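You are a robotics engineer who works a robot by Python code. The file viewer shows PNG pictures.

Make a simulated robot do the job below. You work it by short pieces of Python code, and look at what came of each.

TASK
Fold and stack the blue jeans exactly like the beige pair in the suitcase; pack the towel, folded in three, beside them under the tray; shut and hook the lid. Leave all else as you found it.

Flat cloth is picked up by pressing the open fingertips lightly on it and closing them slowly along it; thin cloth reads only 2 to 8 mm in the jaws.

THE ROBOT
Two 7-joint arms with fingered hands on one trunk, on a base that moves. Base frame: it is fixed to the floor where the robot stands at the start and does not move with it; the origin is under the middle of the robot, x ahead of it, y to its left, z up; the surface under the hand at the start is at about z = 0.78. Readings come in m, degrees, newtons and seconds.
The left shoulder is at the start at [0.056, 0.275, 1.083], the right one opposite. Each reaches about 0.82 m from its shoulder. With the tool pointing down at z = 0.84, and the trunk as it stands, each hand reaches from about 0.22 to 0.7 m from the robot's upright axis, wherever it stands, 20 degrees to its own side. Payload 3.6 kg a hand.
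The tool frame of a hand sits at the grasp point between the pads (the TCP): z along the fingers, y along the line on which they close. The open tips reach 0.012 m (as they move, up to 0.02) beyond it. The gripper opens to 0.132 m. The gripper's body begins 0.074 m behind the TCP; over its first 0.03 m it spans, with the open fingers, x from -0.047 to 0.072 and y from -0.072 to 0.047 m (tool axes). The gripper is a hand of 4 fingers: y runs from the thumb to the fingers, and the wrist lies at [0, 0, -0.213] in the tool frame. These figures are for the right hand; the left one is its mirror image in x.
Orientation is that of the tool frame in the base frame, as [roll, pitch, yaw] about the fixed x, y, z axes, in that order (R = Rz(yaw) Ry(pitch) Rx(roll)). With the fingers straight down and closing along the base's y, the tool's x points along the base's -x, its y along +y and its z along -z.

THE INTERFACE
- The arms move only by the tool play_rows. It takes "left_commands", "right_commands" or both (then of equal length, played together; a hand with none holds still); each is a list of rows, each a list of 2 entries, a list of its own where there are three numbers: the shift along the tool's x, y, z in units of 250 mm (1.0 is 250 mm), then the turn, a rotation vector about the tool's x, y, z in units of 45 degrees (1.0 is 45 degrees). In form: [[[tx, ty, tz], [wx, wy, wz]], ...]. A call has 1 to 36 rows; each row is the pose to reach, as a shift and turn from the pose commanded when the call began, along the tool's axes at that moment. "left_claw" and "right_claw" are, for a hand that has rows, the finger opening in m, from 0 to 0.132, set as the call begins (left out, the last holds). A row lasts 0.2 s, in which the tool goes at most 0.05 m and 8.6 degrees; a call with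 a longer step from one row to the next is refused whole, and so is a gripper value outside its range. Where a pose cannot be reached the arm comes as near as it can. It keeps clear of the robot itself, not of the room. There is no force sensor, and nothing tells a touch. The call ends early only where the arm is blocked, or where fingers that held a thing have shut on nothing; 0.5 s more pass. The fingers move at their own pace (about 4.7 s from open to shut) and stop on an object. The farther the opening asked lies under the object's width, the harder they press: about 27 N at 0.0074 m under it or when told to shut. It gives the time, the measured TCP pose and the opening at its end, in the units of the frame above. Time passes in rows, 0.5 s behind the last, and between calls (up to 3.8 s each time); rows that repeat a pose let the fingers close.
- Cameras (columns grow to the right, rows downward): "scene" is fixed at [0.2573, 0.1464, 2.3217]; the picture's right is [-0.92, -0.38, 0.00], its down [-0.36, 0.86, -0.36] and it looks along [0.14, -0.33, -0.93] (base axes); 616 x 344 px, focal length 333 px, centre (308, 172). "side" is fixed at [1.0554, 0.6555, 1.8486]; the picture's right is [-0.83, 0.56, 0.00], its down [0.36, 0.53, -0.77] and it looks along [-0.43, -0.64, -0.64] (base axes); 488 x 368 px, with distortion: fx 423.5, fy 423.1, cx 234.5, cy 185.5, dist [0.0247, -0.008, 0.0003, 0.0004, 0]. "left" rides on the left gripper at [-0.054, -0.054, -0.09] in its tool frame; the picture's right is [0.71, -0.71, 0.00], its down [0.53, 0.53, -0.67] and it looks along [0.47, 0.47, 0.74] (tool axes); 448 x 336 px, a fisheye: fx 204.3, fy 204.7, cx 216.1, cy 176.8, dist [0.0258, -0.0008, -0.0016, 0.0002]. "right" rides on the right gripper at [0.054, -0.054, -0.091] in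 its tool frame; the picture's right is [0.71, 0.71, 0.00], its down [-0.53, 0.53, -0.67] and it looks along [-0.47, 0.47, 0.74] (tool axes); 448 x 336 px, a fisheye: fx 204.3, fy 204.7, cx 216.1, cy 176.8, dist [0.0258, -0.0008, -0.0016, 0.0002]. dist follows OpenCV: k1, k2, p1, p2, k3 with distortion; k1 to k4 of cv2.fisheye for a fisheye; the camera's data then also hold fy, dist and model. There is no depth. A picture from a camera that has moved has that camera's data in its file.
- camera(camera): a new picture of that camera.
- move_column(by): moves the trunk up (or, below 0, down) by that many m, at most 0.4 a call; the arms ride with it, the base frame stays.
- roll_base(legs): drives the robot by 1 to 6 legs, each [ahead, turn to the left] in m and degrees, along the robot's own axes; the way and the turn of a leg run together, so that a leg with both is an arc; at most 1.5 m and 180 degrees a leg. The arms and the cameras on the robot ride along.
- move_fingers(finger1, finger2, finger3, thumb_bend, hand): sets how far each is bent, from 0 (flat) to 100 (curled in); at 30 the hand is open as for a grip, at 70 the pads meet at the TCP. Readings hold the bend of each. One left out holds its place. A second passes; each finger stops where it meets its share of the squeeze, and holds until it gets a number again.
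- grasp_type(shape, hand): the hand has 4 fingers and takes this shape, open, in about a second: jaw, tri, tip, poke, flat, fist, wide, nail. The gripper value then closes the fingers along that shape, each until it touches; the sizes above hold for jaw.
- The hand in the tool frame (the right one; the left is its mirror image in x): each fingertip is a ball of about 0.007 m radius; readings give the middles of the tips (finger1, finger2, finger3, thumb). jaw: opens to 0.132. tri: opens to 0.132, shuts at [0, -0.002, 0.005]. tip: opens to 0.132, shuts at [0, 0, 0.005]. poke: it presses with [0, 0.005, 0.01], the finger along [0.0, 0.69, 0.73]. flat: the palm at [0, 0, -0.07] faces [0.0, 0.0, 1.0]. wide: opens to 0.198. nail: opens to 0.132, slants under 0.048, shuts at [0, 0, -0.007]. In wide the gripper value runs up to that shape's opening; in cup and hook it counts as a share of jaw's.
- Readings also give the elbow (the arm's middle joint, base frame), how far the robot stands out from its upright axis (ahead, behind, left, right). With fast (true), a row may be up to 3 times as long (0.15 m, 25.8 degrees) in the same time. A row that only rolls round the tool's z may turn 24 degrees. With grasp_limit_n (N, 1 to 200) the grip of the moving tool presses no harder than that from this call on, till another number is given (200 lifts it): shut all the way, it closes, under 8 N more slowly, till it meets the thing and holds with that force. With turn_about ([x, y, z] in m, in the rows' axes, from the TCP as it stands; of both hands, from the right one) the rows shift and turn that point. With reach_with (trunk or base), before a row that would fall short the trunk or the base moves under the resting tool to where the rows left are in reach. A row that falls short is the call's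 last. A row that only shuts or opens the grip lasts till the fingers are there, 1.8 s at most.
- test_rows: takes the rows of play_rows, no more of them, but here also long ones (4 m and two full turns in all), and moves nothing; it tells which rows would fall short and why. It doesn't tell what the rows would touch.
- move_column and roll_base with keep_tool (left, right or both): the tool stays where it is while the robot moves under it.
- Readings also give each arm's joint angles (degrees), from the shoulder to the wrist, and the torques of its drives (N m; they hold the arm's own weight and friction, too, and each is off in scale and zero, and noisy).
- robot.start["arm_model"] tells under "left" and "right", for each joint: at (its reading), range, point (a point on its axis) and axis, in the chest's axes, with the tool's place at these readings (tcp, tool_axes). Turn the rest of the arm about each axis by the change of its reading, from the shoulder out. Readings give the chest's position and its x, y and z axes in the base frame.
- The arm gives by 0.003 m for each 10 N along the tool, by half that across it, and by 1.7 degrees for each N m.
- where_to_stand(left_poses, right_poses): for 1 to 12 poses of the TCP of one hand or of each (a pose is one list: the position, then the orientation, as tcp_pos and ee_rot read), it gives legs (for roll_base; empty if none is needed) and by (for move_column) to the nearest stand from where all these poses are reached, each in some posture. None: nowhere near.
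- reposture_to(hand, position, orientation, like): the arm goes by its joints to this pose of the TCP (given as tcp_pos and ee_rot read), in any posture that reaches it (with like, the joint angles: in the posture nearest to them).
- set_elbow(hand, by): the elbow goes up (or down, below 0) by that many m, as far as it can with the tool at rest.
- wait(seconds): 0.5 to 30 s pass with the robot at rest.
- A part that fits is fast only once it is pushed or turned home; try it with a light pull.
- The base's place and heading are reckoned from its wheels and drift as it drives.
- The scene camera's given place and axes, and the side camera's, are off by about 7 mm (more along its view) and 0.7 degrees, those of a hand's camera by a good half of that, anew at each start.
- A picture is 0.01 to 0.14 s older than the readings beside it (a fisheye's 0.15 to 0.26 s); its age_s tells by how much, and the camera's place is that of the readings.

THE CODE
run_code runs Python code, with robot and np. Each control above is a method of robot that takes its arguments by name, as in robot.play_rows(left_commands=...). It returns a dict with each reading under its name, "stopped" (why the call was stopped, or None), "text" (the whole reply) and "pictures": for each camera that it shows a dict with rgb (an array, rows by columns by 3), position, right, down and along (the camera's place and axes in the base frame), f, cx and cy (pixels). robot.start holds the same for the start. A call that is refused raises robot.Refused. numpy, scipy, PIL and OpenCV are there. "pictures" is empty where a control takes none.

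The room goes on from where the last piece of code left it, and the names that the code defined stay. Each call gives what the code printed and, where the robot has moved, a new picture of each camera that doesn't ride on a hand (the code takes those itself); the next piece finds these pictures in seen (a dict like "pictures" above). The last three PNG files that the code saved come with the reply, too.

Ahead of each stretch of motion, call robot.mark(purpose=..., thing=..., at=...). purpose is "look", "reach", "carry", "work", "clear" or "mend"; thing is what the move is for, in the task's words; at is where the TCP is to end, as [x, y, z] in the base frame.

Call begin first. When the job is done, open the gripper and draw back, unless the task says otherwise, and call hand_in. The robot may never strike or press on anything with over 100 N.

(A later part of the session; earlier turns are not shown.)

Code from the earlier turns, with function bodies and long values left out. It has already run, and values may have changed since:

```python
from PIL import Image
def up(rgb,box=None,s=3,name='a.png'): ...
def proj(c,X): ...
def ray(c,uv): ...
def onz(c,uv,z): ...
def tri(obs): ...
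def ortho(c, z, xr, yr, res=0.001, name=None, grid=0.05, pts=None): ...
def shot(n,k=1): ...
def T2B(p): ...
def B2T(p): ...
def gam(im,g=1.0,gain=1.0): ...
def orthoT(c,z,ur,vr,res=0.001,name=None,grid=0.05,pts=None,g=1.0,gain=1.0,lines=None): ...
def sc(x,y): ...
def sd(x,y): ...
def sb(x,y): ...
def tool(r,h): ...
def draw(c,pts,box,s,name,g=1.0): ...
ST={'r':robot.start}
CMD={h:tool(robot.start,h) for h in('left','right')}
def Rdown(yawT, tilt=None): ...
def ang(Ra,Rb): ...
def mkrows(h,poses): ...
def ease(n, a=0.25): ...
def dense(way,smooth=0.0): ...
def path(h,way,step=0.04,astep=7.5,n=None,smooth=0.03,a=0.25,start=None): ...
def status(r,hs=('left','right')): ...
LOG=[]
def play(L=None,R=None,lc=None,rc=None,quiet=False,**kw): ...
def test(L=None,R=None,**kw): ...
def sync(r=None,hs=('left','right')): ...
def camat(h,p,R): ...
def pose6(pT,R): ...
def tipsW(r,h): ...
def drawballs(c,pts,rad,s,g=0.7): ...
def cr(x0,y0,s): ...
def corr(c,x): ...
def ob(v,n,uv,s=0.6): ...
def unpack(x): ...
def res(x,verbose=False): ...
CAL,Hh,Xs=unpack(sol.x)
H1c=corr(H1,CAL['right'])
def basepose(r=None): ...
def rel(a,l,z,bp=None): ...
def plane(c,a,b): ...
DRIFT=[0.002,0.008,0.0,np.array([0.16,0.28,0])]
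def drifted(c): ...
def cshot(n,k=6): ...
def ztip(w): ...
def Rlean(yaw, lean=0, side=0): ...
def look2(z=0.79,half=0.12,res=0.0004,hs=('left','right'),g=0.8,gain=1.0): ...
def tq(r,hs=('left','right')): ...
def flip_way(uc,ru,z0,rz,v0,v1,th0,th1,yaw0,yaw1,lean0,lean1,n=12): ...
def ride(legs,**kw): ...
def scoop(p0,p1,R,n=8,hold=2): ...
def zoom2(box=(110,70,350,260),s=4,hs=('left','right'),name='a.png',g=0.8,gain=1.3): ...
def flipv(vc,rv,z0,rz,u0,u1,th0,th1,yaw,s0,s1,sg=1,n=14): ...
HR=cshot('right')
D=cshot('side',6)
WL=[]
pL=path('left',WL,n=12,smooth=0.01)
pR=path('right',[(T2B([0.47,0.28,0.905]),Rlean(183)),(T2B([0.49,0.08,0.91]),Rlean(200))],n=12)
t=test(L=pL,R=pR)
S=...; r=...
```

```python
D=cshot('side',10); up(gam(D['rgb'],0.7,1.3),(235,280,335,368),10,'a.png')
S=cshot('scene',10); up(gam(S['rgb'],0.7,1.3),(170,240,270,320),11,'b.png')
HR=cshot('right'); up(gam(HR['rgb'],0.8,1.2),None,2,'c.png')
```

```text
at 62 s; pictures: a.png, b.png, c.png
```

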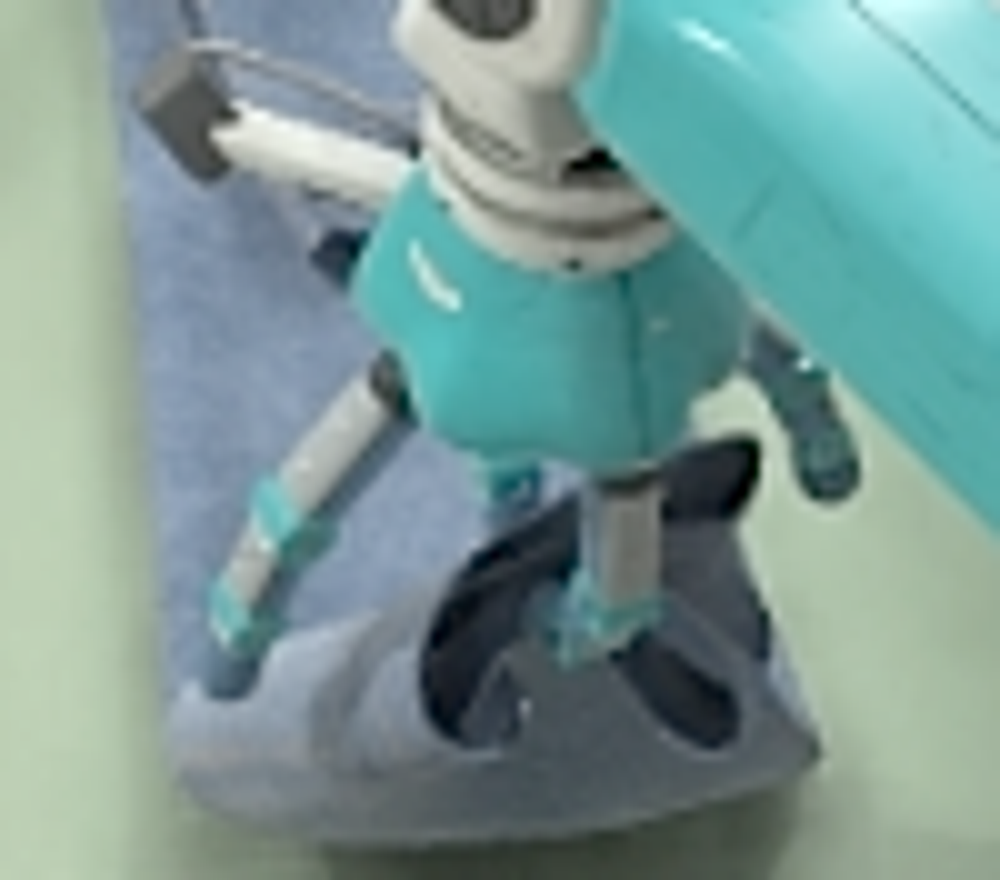

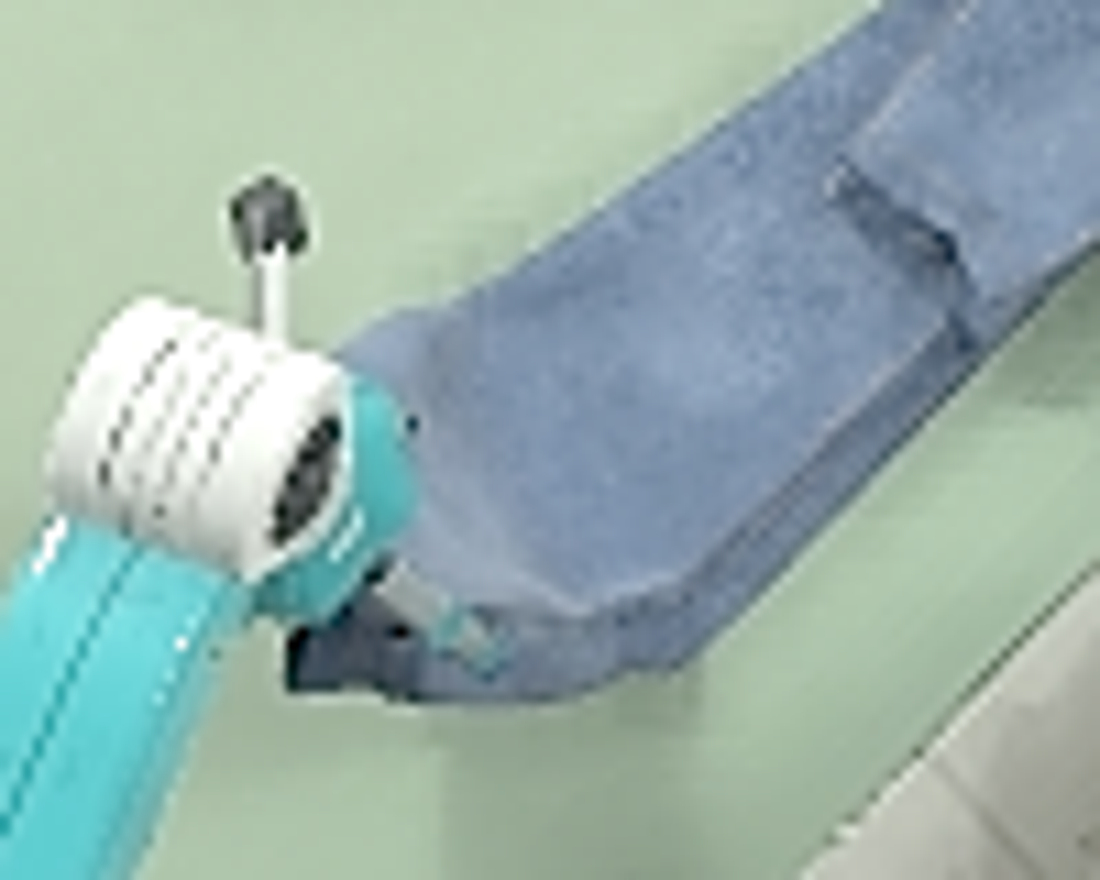

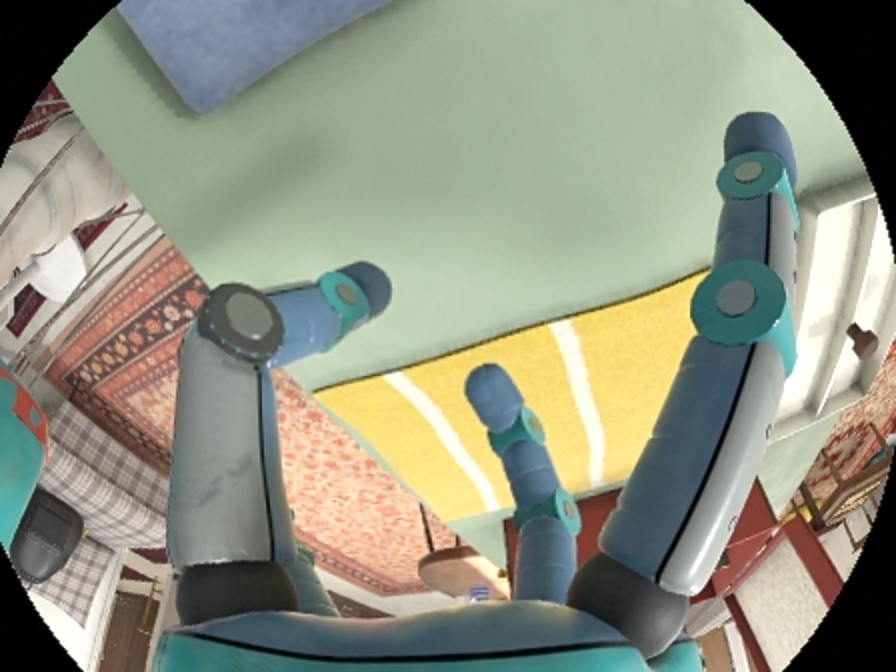

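```python
r=ride([[0.0,-20]])
p0=B2T(CMD['left'][0]); print(p0)
WL=[]
for f in np.linspace(0.12,1,9):
    th=np.radians(113+55*f)
    WL.append((T2B([p0[0]+(0.527-p0[0])*min(1,f*1.5),0.414+0.216*np.cos(th),0.808+(0.165+0.015*min(1,2*f))*np.sin(th)]),Rlean(-12*max(0,1-1.5*f),0,-9-21*f)))
pL=path('left',WL,n=12,smooth=0.01); print(B2T(pL[-1][0]))
t=test(L=pL)
S=cshot('scene'); orthoT(S,0.80,(0.28,0.72),(-0.1,0.75),0.0007,'c.png',0.05)
shot('left',2); HL=cshot('left'); up(gam(HL['rgb'],0.8,1.2),None,3,'a.png')
```

```text
left T [0.5774 0.3833 0.9553] err [-2.   0.8 -1.3] rot err 0.1 w 0.0063 elbT [0.504 0.637 1.152] q [96.3, 58.0, -73.6, 100.5, -80.7, 99.4, -18.8]
right T [ 0.4019 -0.0129  0.9097] err [-3.   0.  -0.3] rot err 0.2 w 0.0367 elbT [ 0.171 -0.197  1.14 ] q [93.2, 61.2, -77.6, 108.0, -79.7, 85.6, -44.1]
t 64.0 stopped None base [0.1741, 0.2967, -42.7] chest [0.1904, 0.2863, 1.062]
baseT [  0.0532   0.3399 -21.2   ]
[0.5794 0.3825 0.9566]
[0.527  0.2027 0.8454]
every row is in reach
left fingertips at the last pose, as now bent (base frame): [[0.635, -0.029, 0.842], [0.568, 0.007, 0.845], [0.495, 0.026, 0.841], [0.563, -0.006, 0.84]]
at 65 s; pictures: scene, side, c.png, a.png
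```

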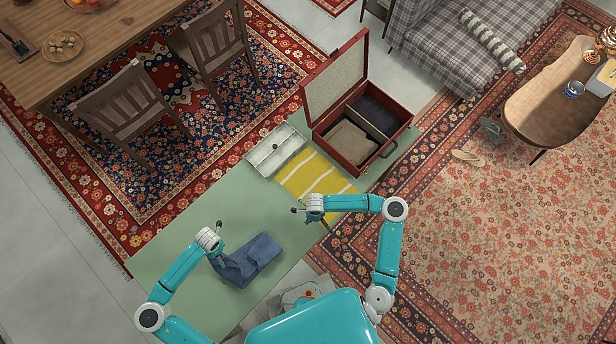

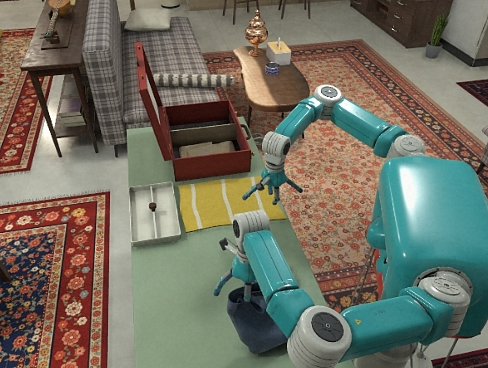

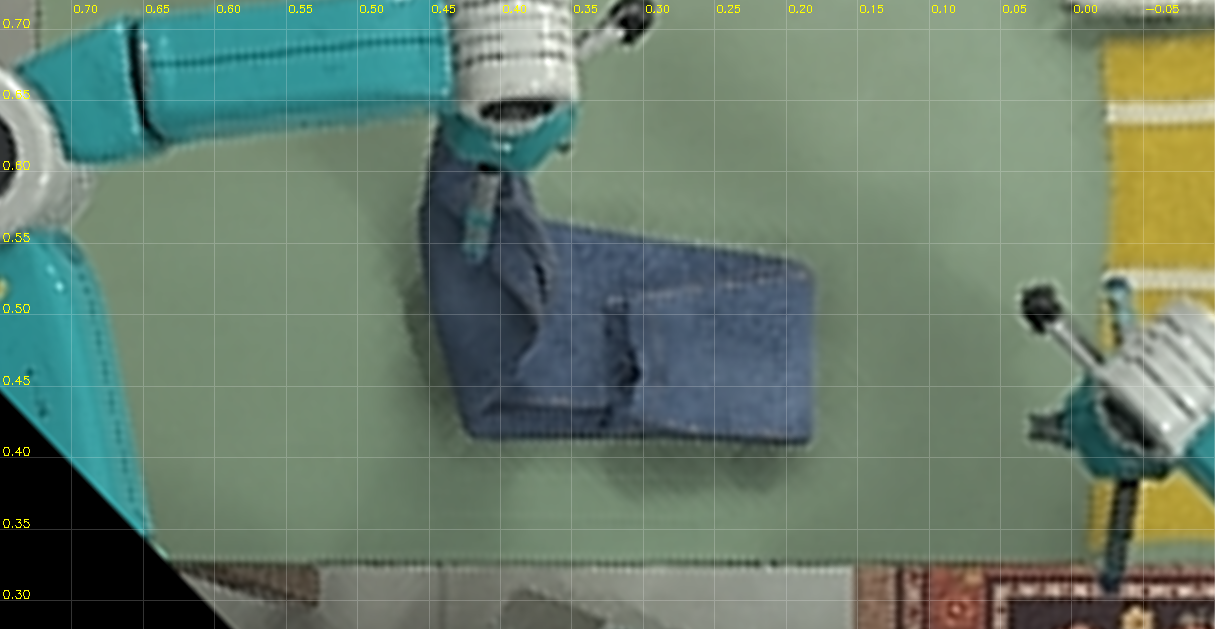

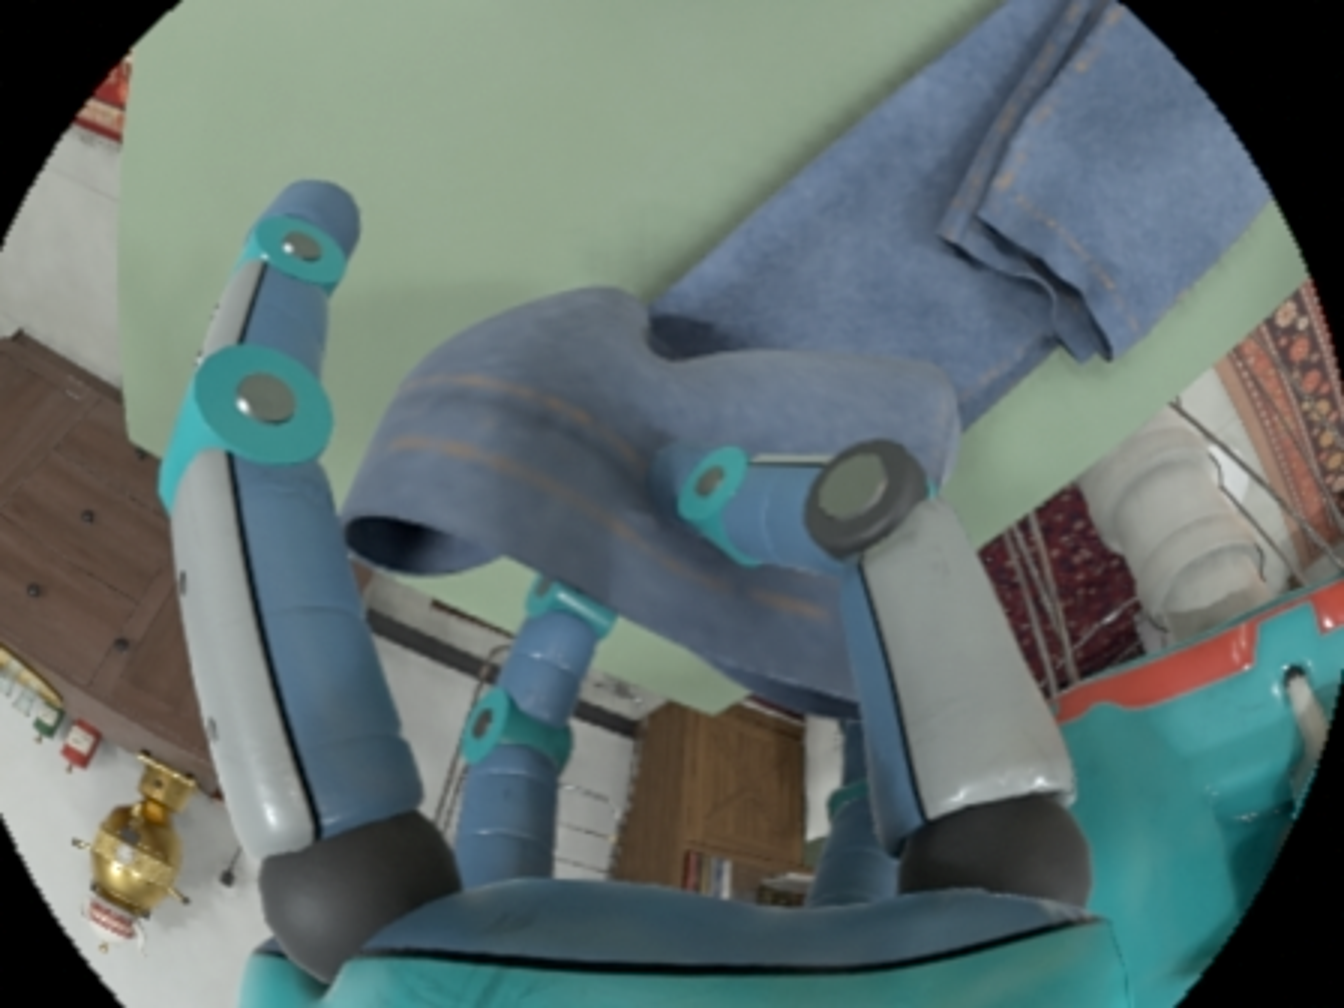

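```python
WL=[(T2B(p),Rlean(y,0,s)) for p,y,s in[([0.545,0.365,0.972],-6,-10),([0.527,0.33,0.972],0,-13),([0.524,0.29,0.955],2,-17),([0.524,0.255,0.93],2,-21),([0.525,0.226,0.896],1,-25),([0.526,0.207,0.862],0,-29),([0.527,0.202,0.848],0,-30)]]
pL=path('left',WL,n=13,smooth=0.012)
r=play(L=pL); tq(r,['left'])
S=cshot('scene'); orthoT(S,0.81,(0.28,0.72),(-0.1,0.6),0.0006,'c.png',0.05)
shot('left',2); HL=cshot('left'); up(gam(HL['rgb'],0.8,1.2),None,3,'a.png')
D=cshot('side',10); up(gam(D['rgb'],0.7,1.3),(215,230,335,368),7,'b.png')
```

```text
left T [0.5263 0.2028 0.8477] err [-0.7  0.8 -0.3] rot err 0.4 w 0.0064 elbT [0.437 0.367 1.091] q [102.1, 4.4, -94.3, 44.6, -77.2, 106.3, -11.0]
t 69.0 stopped None base [0.1757, 0.2954, -43.0] chest [0.1909, 0.2866, 1.0612]
left tq [22.52, 5.13, 3.96, -0.57, 0.0, 0.52, 0.17] tips [[-0.0748, 0.0, 0.0041], [-0.0002, 0.0111, 0.0063], [0.0751, 0.0002, 0.003], [0.0, -0.0038, 0.0021]] bend [28.0, 67.0, 28.0, 68.0]
at 69 s; pictures: scene, side, c.png, a.png, b.png
```

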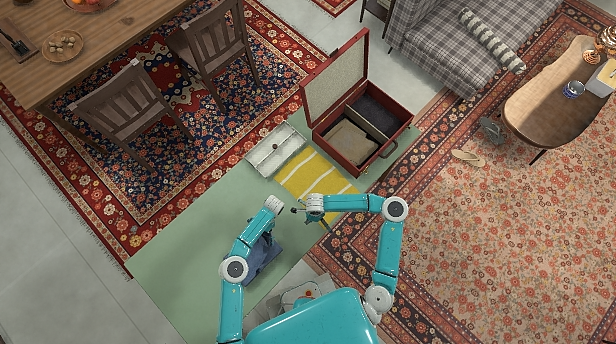

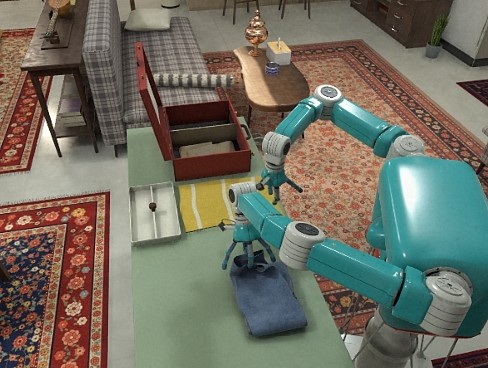

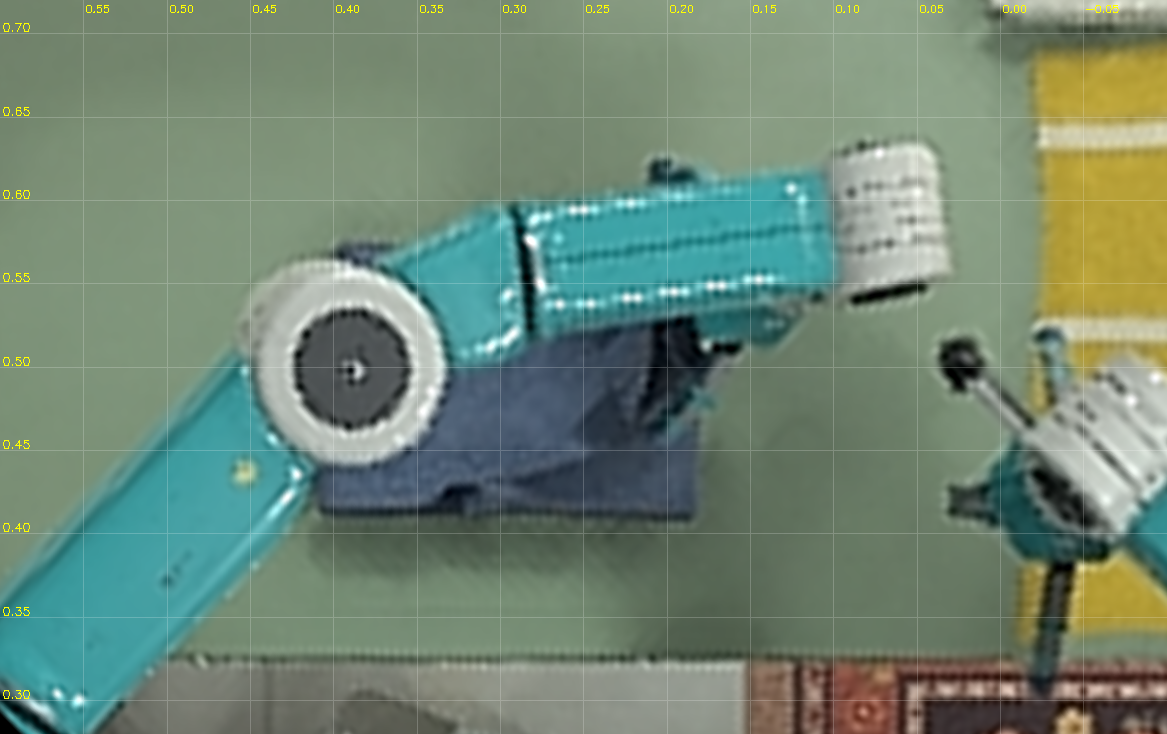

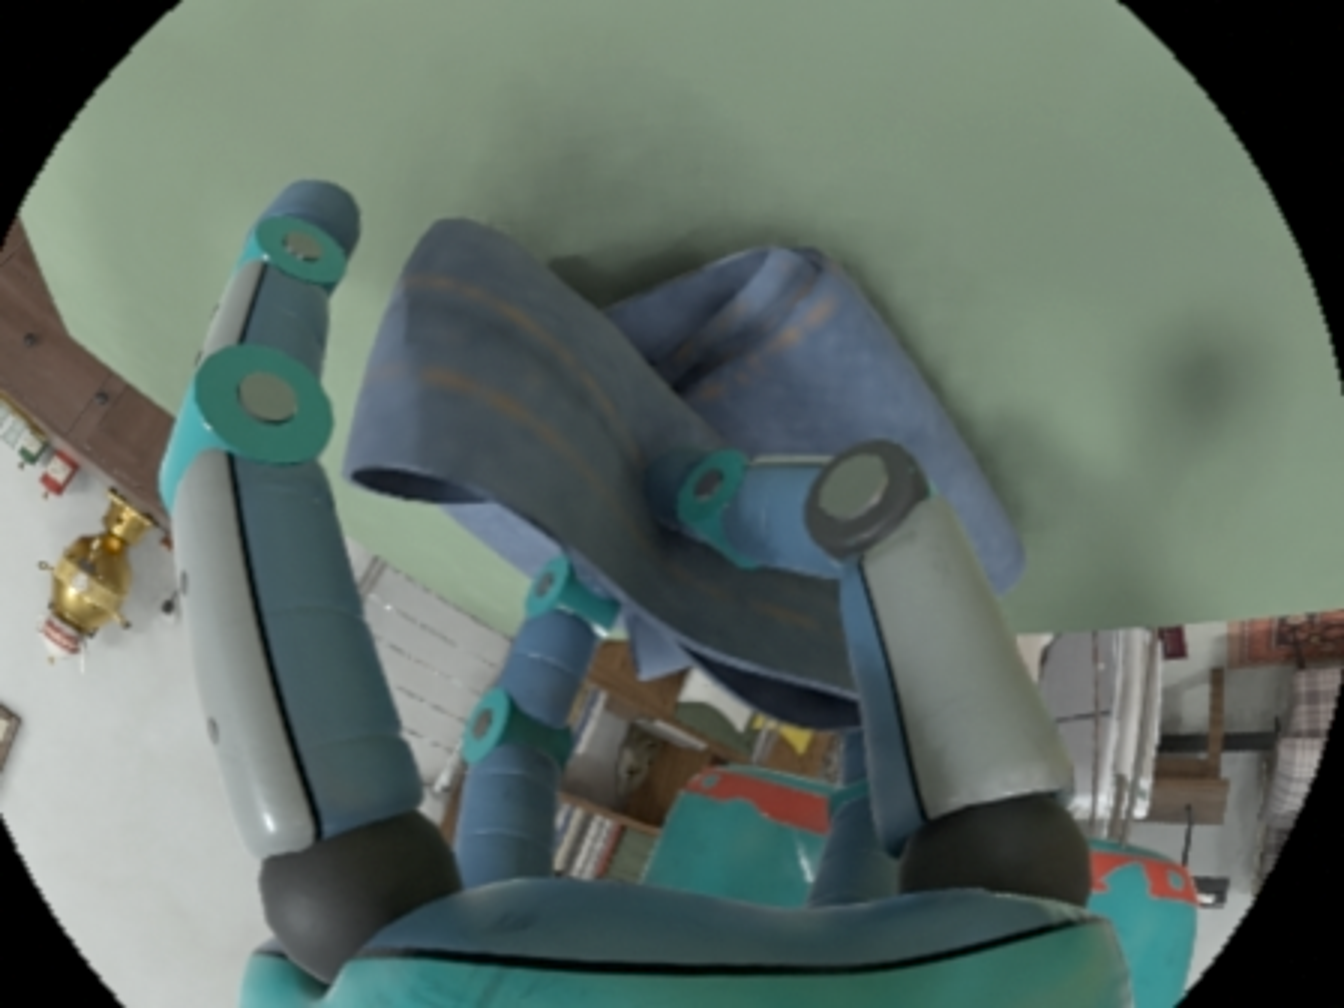

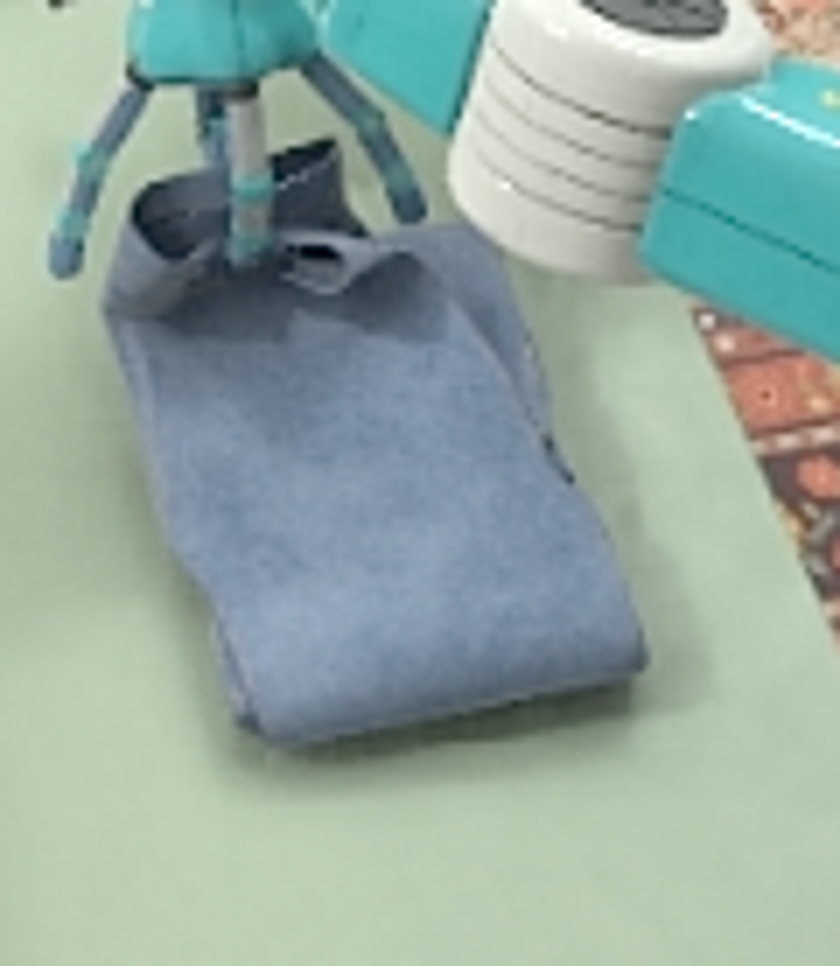

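```python
robot.mark(purpose='clear',thing='blue jeans, waistband',at=T2B([0.50,0.15,0.90]).tolist())
pL=[(T2B([u,v,z]),Rlean(0,0,-s)) for u,v,z,s in[(0.527,0.202,0.843,30),(0.526,0.201,0.841,28),(0.523,0.198,0.840,26),(0.518,0.191,0.839,22),(0.512,0.180,0.838,18),(0.507,0.166,0.838,13),(0.504,0.151,0.838,9),(0.503,0.139,0.843,5),(0.503,0.135,0.862,2),(0.503,0.145,0.887,0),(0.503,0.165,0.905,0)]]
t=test(L=pL)
if 'every row is in reach' in t['text']:
    r=play(L=pL,lc=0.036); tq(r,['left'])
    shot('left',2); HL=cshot('left'); up(gam(HL['rgb'],0.8,1.2),None,3,'a.png')
    D=cshot('side',10); up(gam(D['rgb'],0.7,1.3),(215,230,335,368),7,'b.png')
    orthoT(HL,0.82,(0.36,0.64),(0.10,0.46),0.0004,'c.png',0.02,g=0.8,gain=1.2)
```

```text
every row is in reach
left fingertips at the last pose, as now bent (base frame): [[0.598, -0.057, 0.9], [0.532, -0.019, 0.898], [0.458, -0.002, 0.9], [0.526, -0.033, 0.902]]
left T [0.5013 0.166  0.9044] err [-1.7  1.  -0.6] rot err 0.3 w 0.0367 elbT [0.487 0.453 1.141] q [103.9, 24.5, -82.2, 77.2, -77.4, 84.8, 4.4]
t 71.6 stopped None base [0.1757, 0.2954, -43.0] chest [0.1908, 0.2865, 1.0612]
left tq [21.81, 4.09, 5.94, -0.72, 0.11, 0.31, 0.11] tips [[-0.0925, -0.0001, -0.0058], [-0.0001, 0.0237, 0.0054], [0.0962, 0.0, -0.0098], [-0.0002, -0.025, 0.0057]] bend [9.0, 59.0, 6.0, 59.0]
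at 72 s; pictures: scene, side, a.png, b.png, c.png
```

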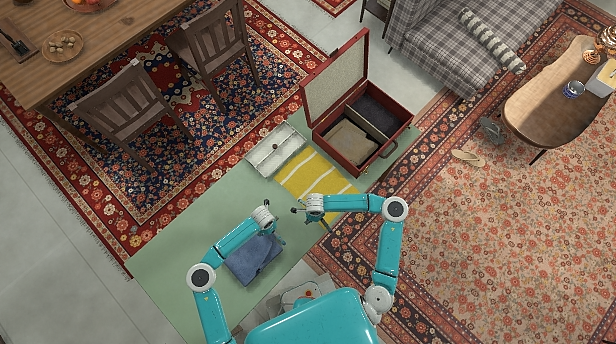

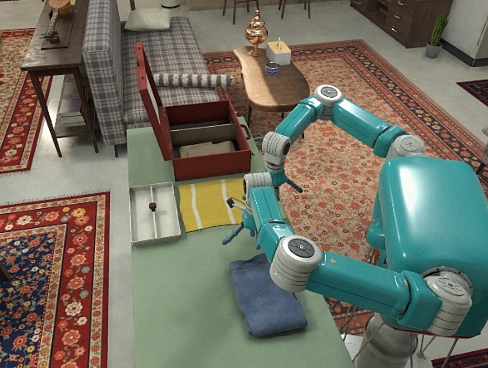

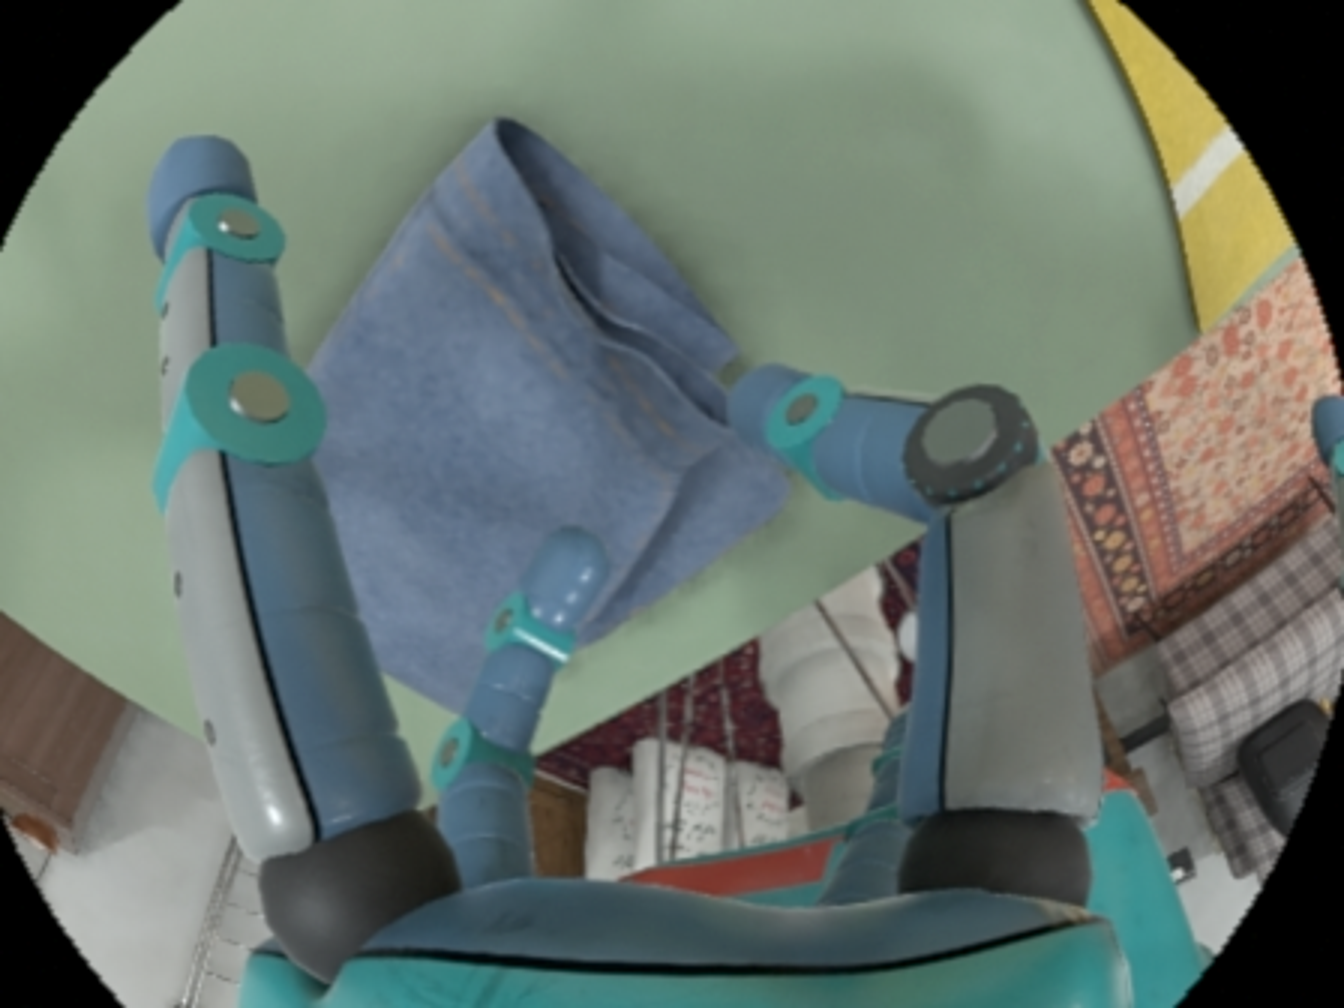

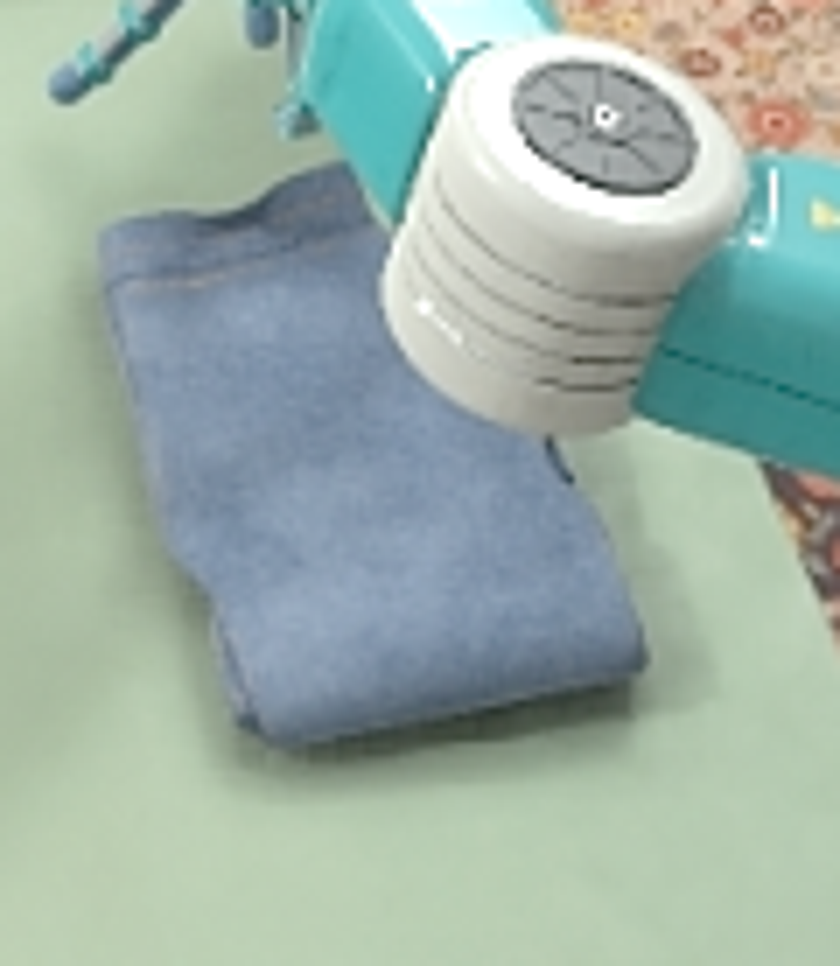

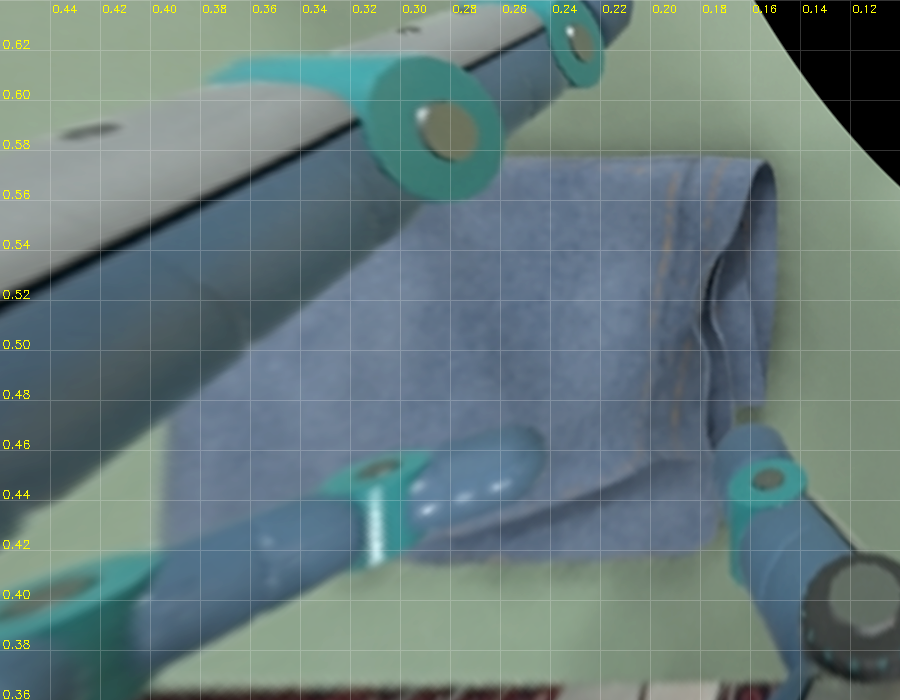

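```python
for x in LOG:
    if x['time_s']==64.0: print(x['text'])
# knuckle position in tool frame
def toolray(h,uv):
    c=corr(camat(h,np.zeros(3),np.eye(3)),CAL[h]); return c['position'],ray(c,uv)
for nm,uv in dict(pip_shut=(163,180),dip_shut=(203.5,167.5),pip_042=(116,158),dip_042=(167,144),pip_open=(94,151),dip_open=(102,98.5)).items():
    o,d=toolray('right',uv); print(nm,o+d*((0.010 if 'pip' in nm else 0.007)-o[0])/d[0])
S=cshot('scene',10)
for n,uv,z in[('flipflop a',(452,152),0),('flipflop b',(485,163),0),('dark',(485,122),0),('dark2',(500,143),0),('ctable',(503,112),0.42),('ctable2',(545,148),0.42),('ctable leg',(531,165),0),('sofa leg',(389,53),0),('sofa corner',(468,97),0.2),('sofa arm',(388,35),0.5)]:
    print(n,B2T(onz(S,uv,z)).round(3))
orthoT(H1c,0.79,(0.36,0.74),(-0.62,-0.28),0.0004,'a.png',0.02,g=0.8,gain=1.5)
r=ST['r']; draw(S,tipsW(r,'right')+tipsW(r,'left'),(210,170,350,290),8,'b.png',0.8)
HR=cshot('right'); a=orthoT(HR,0.787,(0.28,0.74),(-0.35,0.15),0.0007,None,0.05); b=orthoT(S,0.787,(0.28,0.74),(-0.35,0.15),0.0007,None,0.05); Image.fromarray(np.hstack([a,b])).save('c.png')
```

```text
time_s: 64.0
left_tcp_pos: [0.6777, 0.145, 0.9553]
left_ee_rot: [172.0, 1.2, 145.6]
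left_width: 0.0063
left_shape: tip
left_bend: [28.0, 68.0, 28.0, 68.0]
left_fingertips: [[-0.0748, 0.0, 0.0041], [0.0003, 0.0104, 0.0053], [0.0751, 0.0002, 0.003], [0.0007, -0.005, 0.0028]]
left_joint angles: [96.3, 58.0, -73.6, 100.5, -80.7, 99.4, -18.8]
left_joint torques: [18.99, 4.24, 6.57, 0.45, -0.14, 0.26, 0.07]
left_elbow: [0.702, 0.408, 1.1519]
right_tcp_pos: [0.3692, -0.1593, 0.9097]
right_ee_rot: [-179.9, 0.1, -22.6]
right_width: 0.0367
right_shape: tip
right_bend: [6.0, 59.0, 6.0, 59.0]
right_fingertips: [[0.0961, -0.0002, -0.0088], [0.0004, 0.0247, 0.0051], [-0.0958, 0.0001, -0.0088], [-0.0002, -0.0242, 0.0042]]
right_joint angles: [93.2, 61.2, -77.6, 108.0, -79.7, 85.6, -44.1]
right_joint torques: [13.89, 3.28, 5.49, -0.84, -0.09, -0.09, 0.07]
right_elbow: [0.0871, -0.2461, 1.1401]
trunk travel left (down, up): [-0.338, 0.337]
robot x, y, heading: [0.1741, 0.2967, -42.7]
stands out: [0.56, 0.26, 0.51, 0.52]
chest position: [0.1904, 0.2863, 1.062]
chest axes: [[0.7335, -0.6757, -0.0743], [0.6773, 0.7357, -0.0037], [0.0572, -0.0476, 0.9972]]
pip_shut [ 0.01   -0.0335 -0.0383]
dip_shut [ 0.007  -0.014  -0.0124]
pip_042 [ 0.01   -0.0504 -0.0418]
dip_042 [ 0.007  -0.0351 -0.0148]
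pip_open [ 0.01   -0.057  -0.0444]
dip_open [ 0.007  -0.0681 -0.0163]
flipflop a [ 0.124 -1.254  0.   ]
flipflop b [-0.107 -1.352  0.   ]
dark [ 0.09  -1.646  0.   ]
dark2 [-0.096 -1.572  0.   ]
ctable [ 0.064 -1.45   0.42 ]
ctable2 [-0.266 -1.411  0.42 ]
ctable leg [-0.363 -1.577  0.   ]
sofa leg [ 1.059 -1.64   0.   ]
sofa corner [ 0.307 -1.574  0.2  ]
sofa arm [ 0.974 -1.35   0.5  ]
at 72 s; pictures: a.png, b.png, c.png
```

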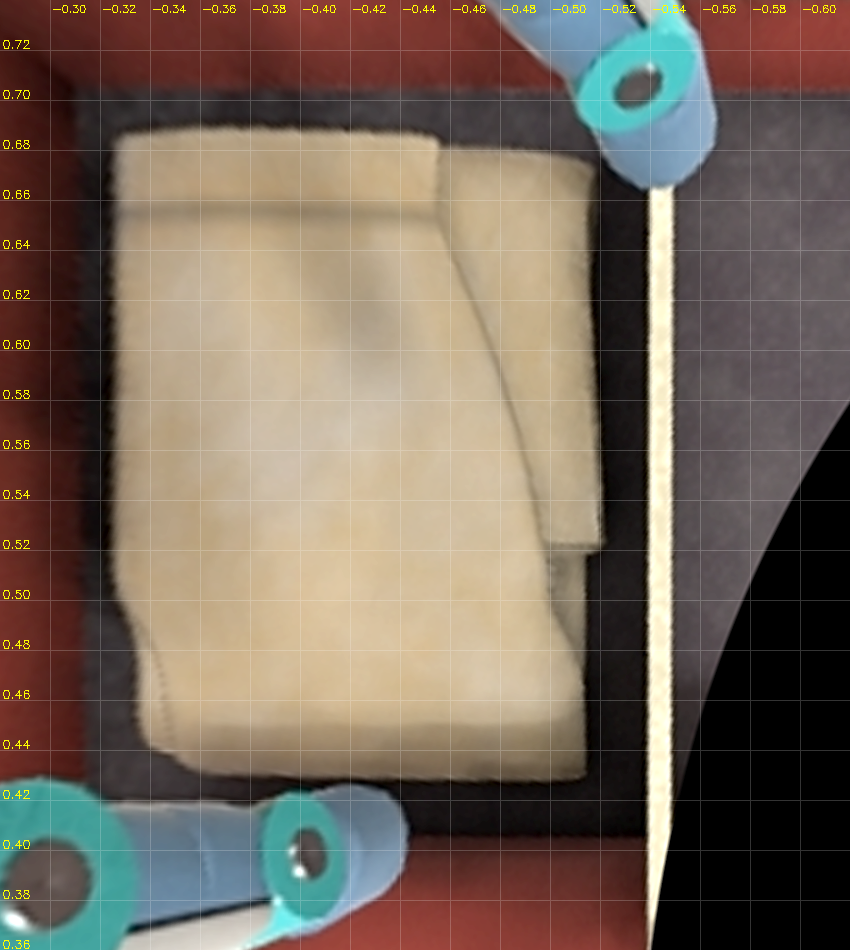

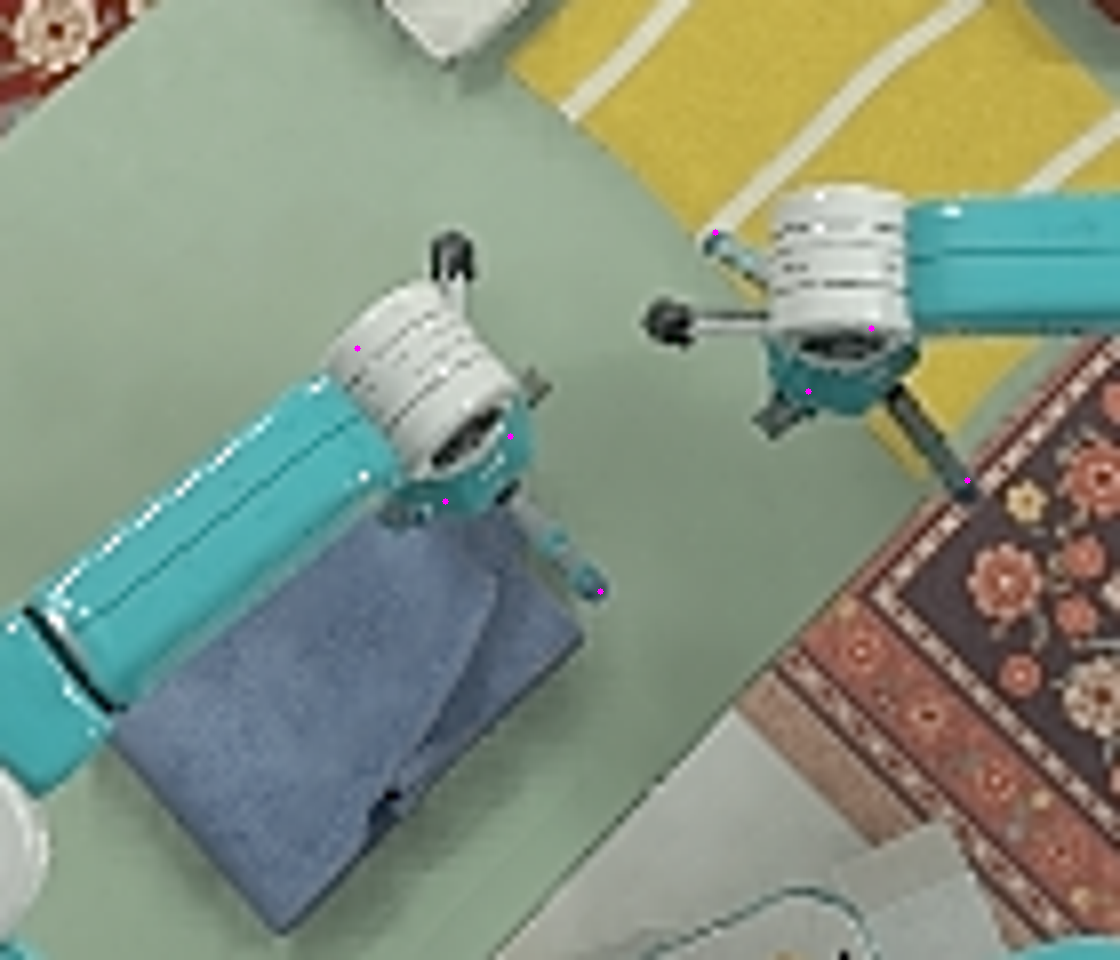

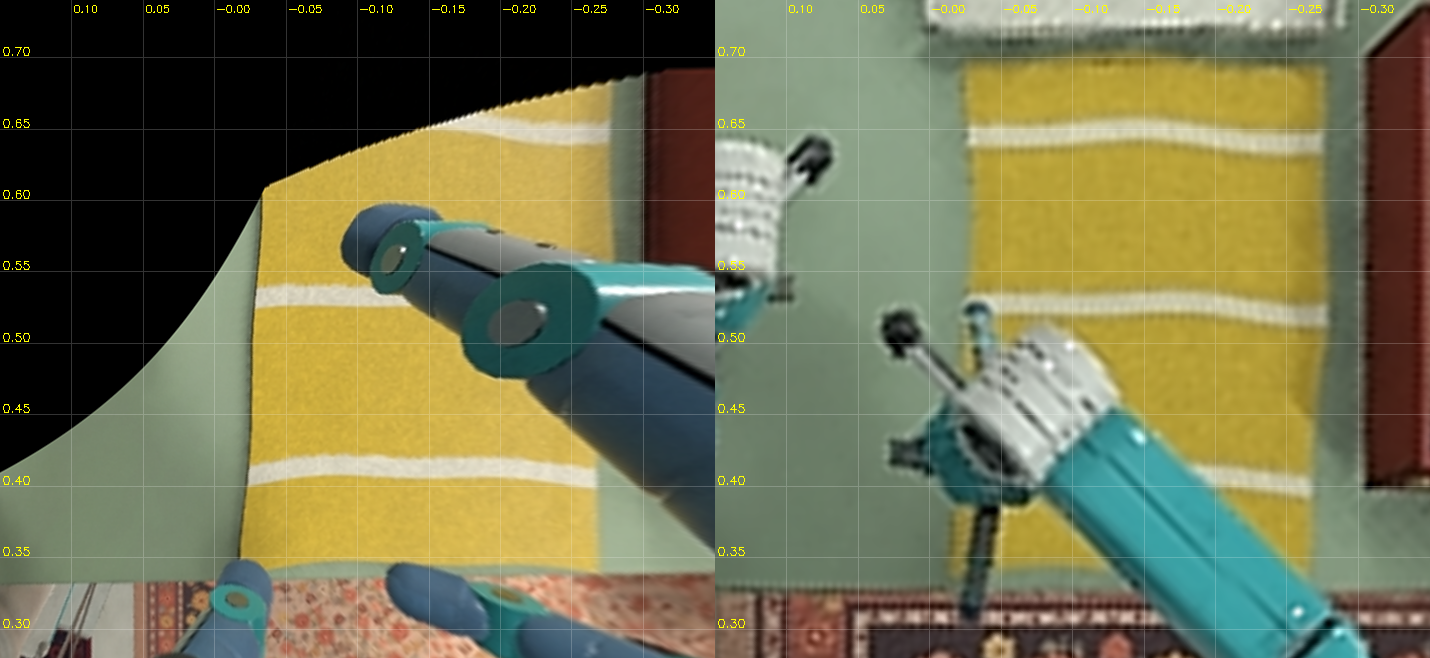

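```python
DRIFT[0]=0.005; DRIFT[1]=0.007
def from_thumb(th,R,w): return T2B(th)-R@np.array([0,-(w/2+0.007),0.005])
def f2_of(p,R,w): return B2T(p+R@np.array([0,(w/2+0.007),0.005]))
RR0=Rlean(180,0,-14); RL0=Rlean(0,0,13)
wR=0.074; wL=0.052
pRg=from_thumb([0.497,0.222,0.875],RR0,wR); pLg=from_thumb([0.492,0.362,0.875],RL0,wL)
print(B2T(pRg),f2_of(pRg,RR0,wR),B2T(pLg),f2_of(pLg,RL0,wL))
robot.mark(purpose='reach',thing='folded blue jeans',at=T2B([0.495,0.29,0.81]).tolist())
pL=path('left',[(T2B([0.496,0.33,0.905]),Rlean(0,0,9)),(pLg,RL0)],n=11)
pR=path('right',[(T2B([0.47,0.11,0.905]),Rlean(180,0,-10)),(pRg,RR0)],n=11)
t=test(L=pL,R=pR)
if 'every row is in reach' in t['text']:
    r=play(L=pL,R=pR,lc=wL,rc=wR); tq(r); look2(z=0.81)
    D=cshot('side',10); up(gam(D['rgb'],0.7,1.3),(215,230,335,368),7,'c.png')
```

```text
[0.497  0.1781 0.8692] [0.497  0.1366 0.8537] [0.492  0.3953 0.8724] [0.492  0.4263 0.8602]
every row is in reach
left fingertips at the last pose, as now bent (base frame): [[0.688, 0.157, 0.878], [0.61, 0.21, 0.862], [0.513, 0.226, 0.881], [0.592, 0.165, 0.873]]
right fingertips at the last pose, as now bent (base frame): [[0.614, -0.053, 0.879], [0.518, -0.036, 0.86], [0.436, 0.018, 0.879], [0.535, 0.007, 0.871]]
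left T [0.4904 0.3972 0.8723] err [-1.6  1.9 -0.1] rot err 0.0 w 0.0522 elbT [0.474 0.728 1.134] q [87.5, 74.6, -80.1, 129.5, -86.1, 66.5, 4.3]
right T [0.4953 0.1779 0.8699] err [-1.7 -0.2  0.7] rot err 0.3 w 0.0738 elbT [ 0.284 -0.08   1.089] q [92.5, 29.5, -75.2, 83.0, -78.9, 76.8, -40.3]
t 74.9 stopped None base [0.1757, 0.2954, -43.0] chest [0.191, 0.2867, 1.0614]
left tq [14.98, 2.61, 5.74, 0.63, 0.01, 0.16, 0.22] tips [[-0.0925, -0.0001, -0.0058], [-0.0005, 0.0321, 0.005], [0.0962, 0.0, -0.0098], [0.0001, -0.0329, 0.0056]] bend [9.0, 55.0, 6.0, 54.0]
right tq [16.05, 4.59, 5.73, -0.35, 0.1, -0.12, 0.02] tips [[0.0961, -0.0002, -0.0088], [-0.0002, 0.0426, 0.0047], [-0.0958, 0.0001, -0.0088], [-0.0007, -0.0434, 0.005]] bend [6.0, 48.0, 6.0, 48.0]
at 75 s; pictures: scene, side, a.png, b.png, c.png
```

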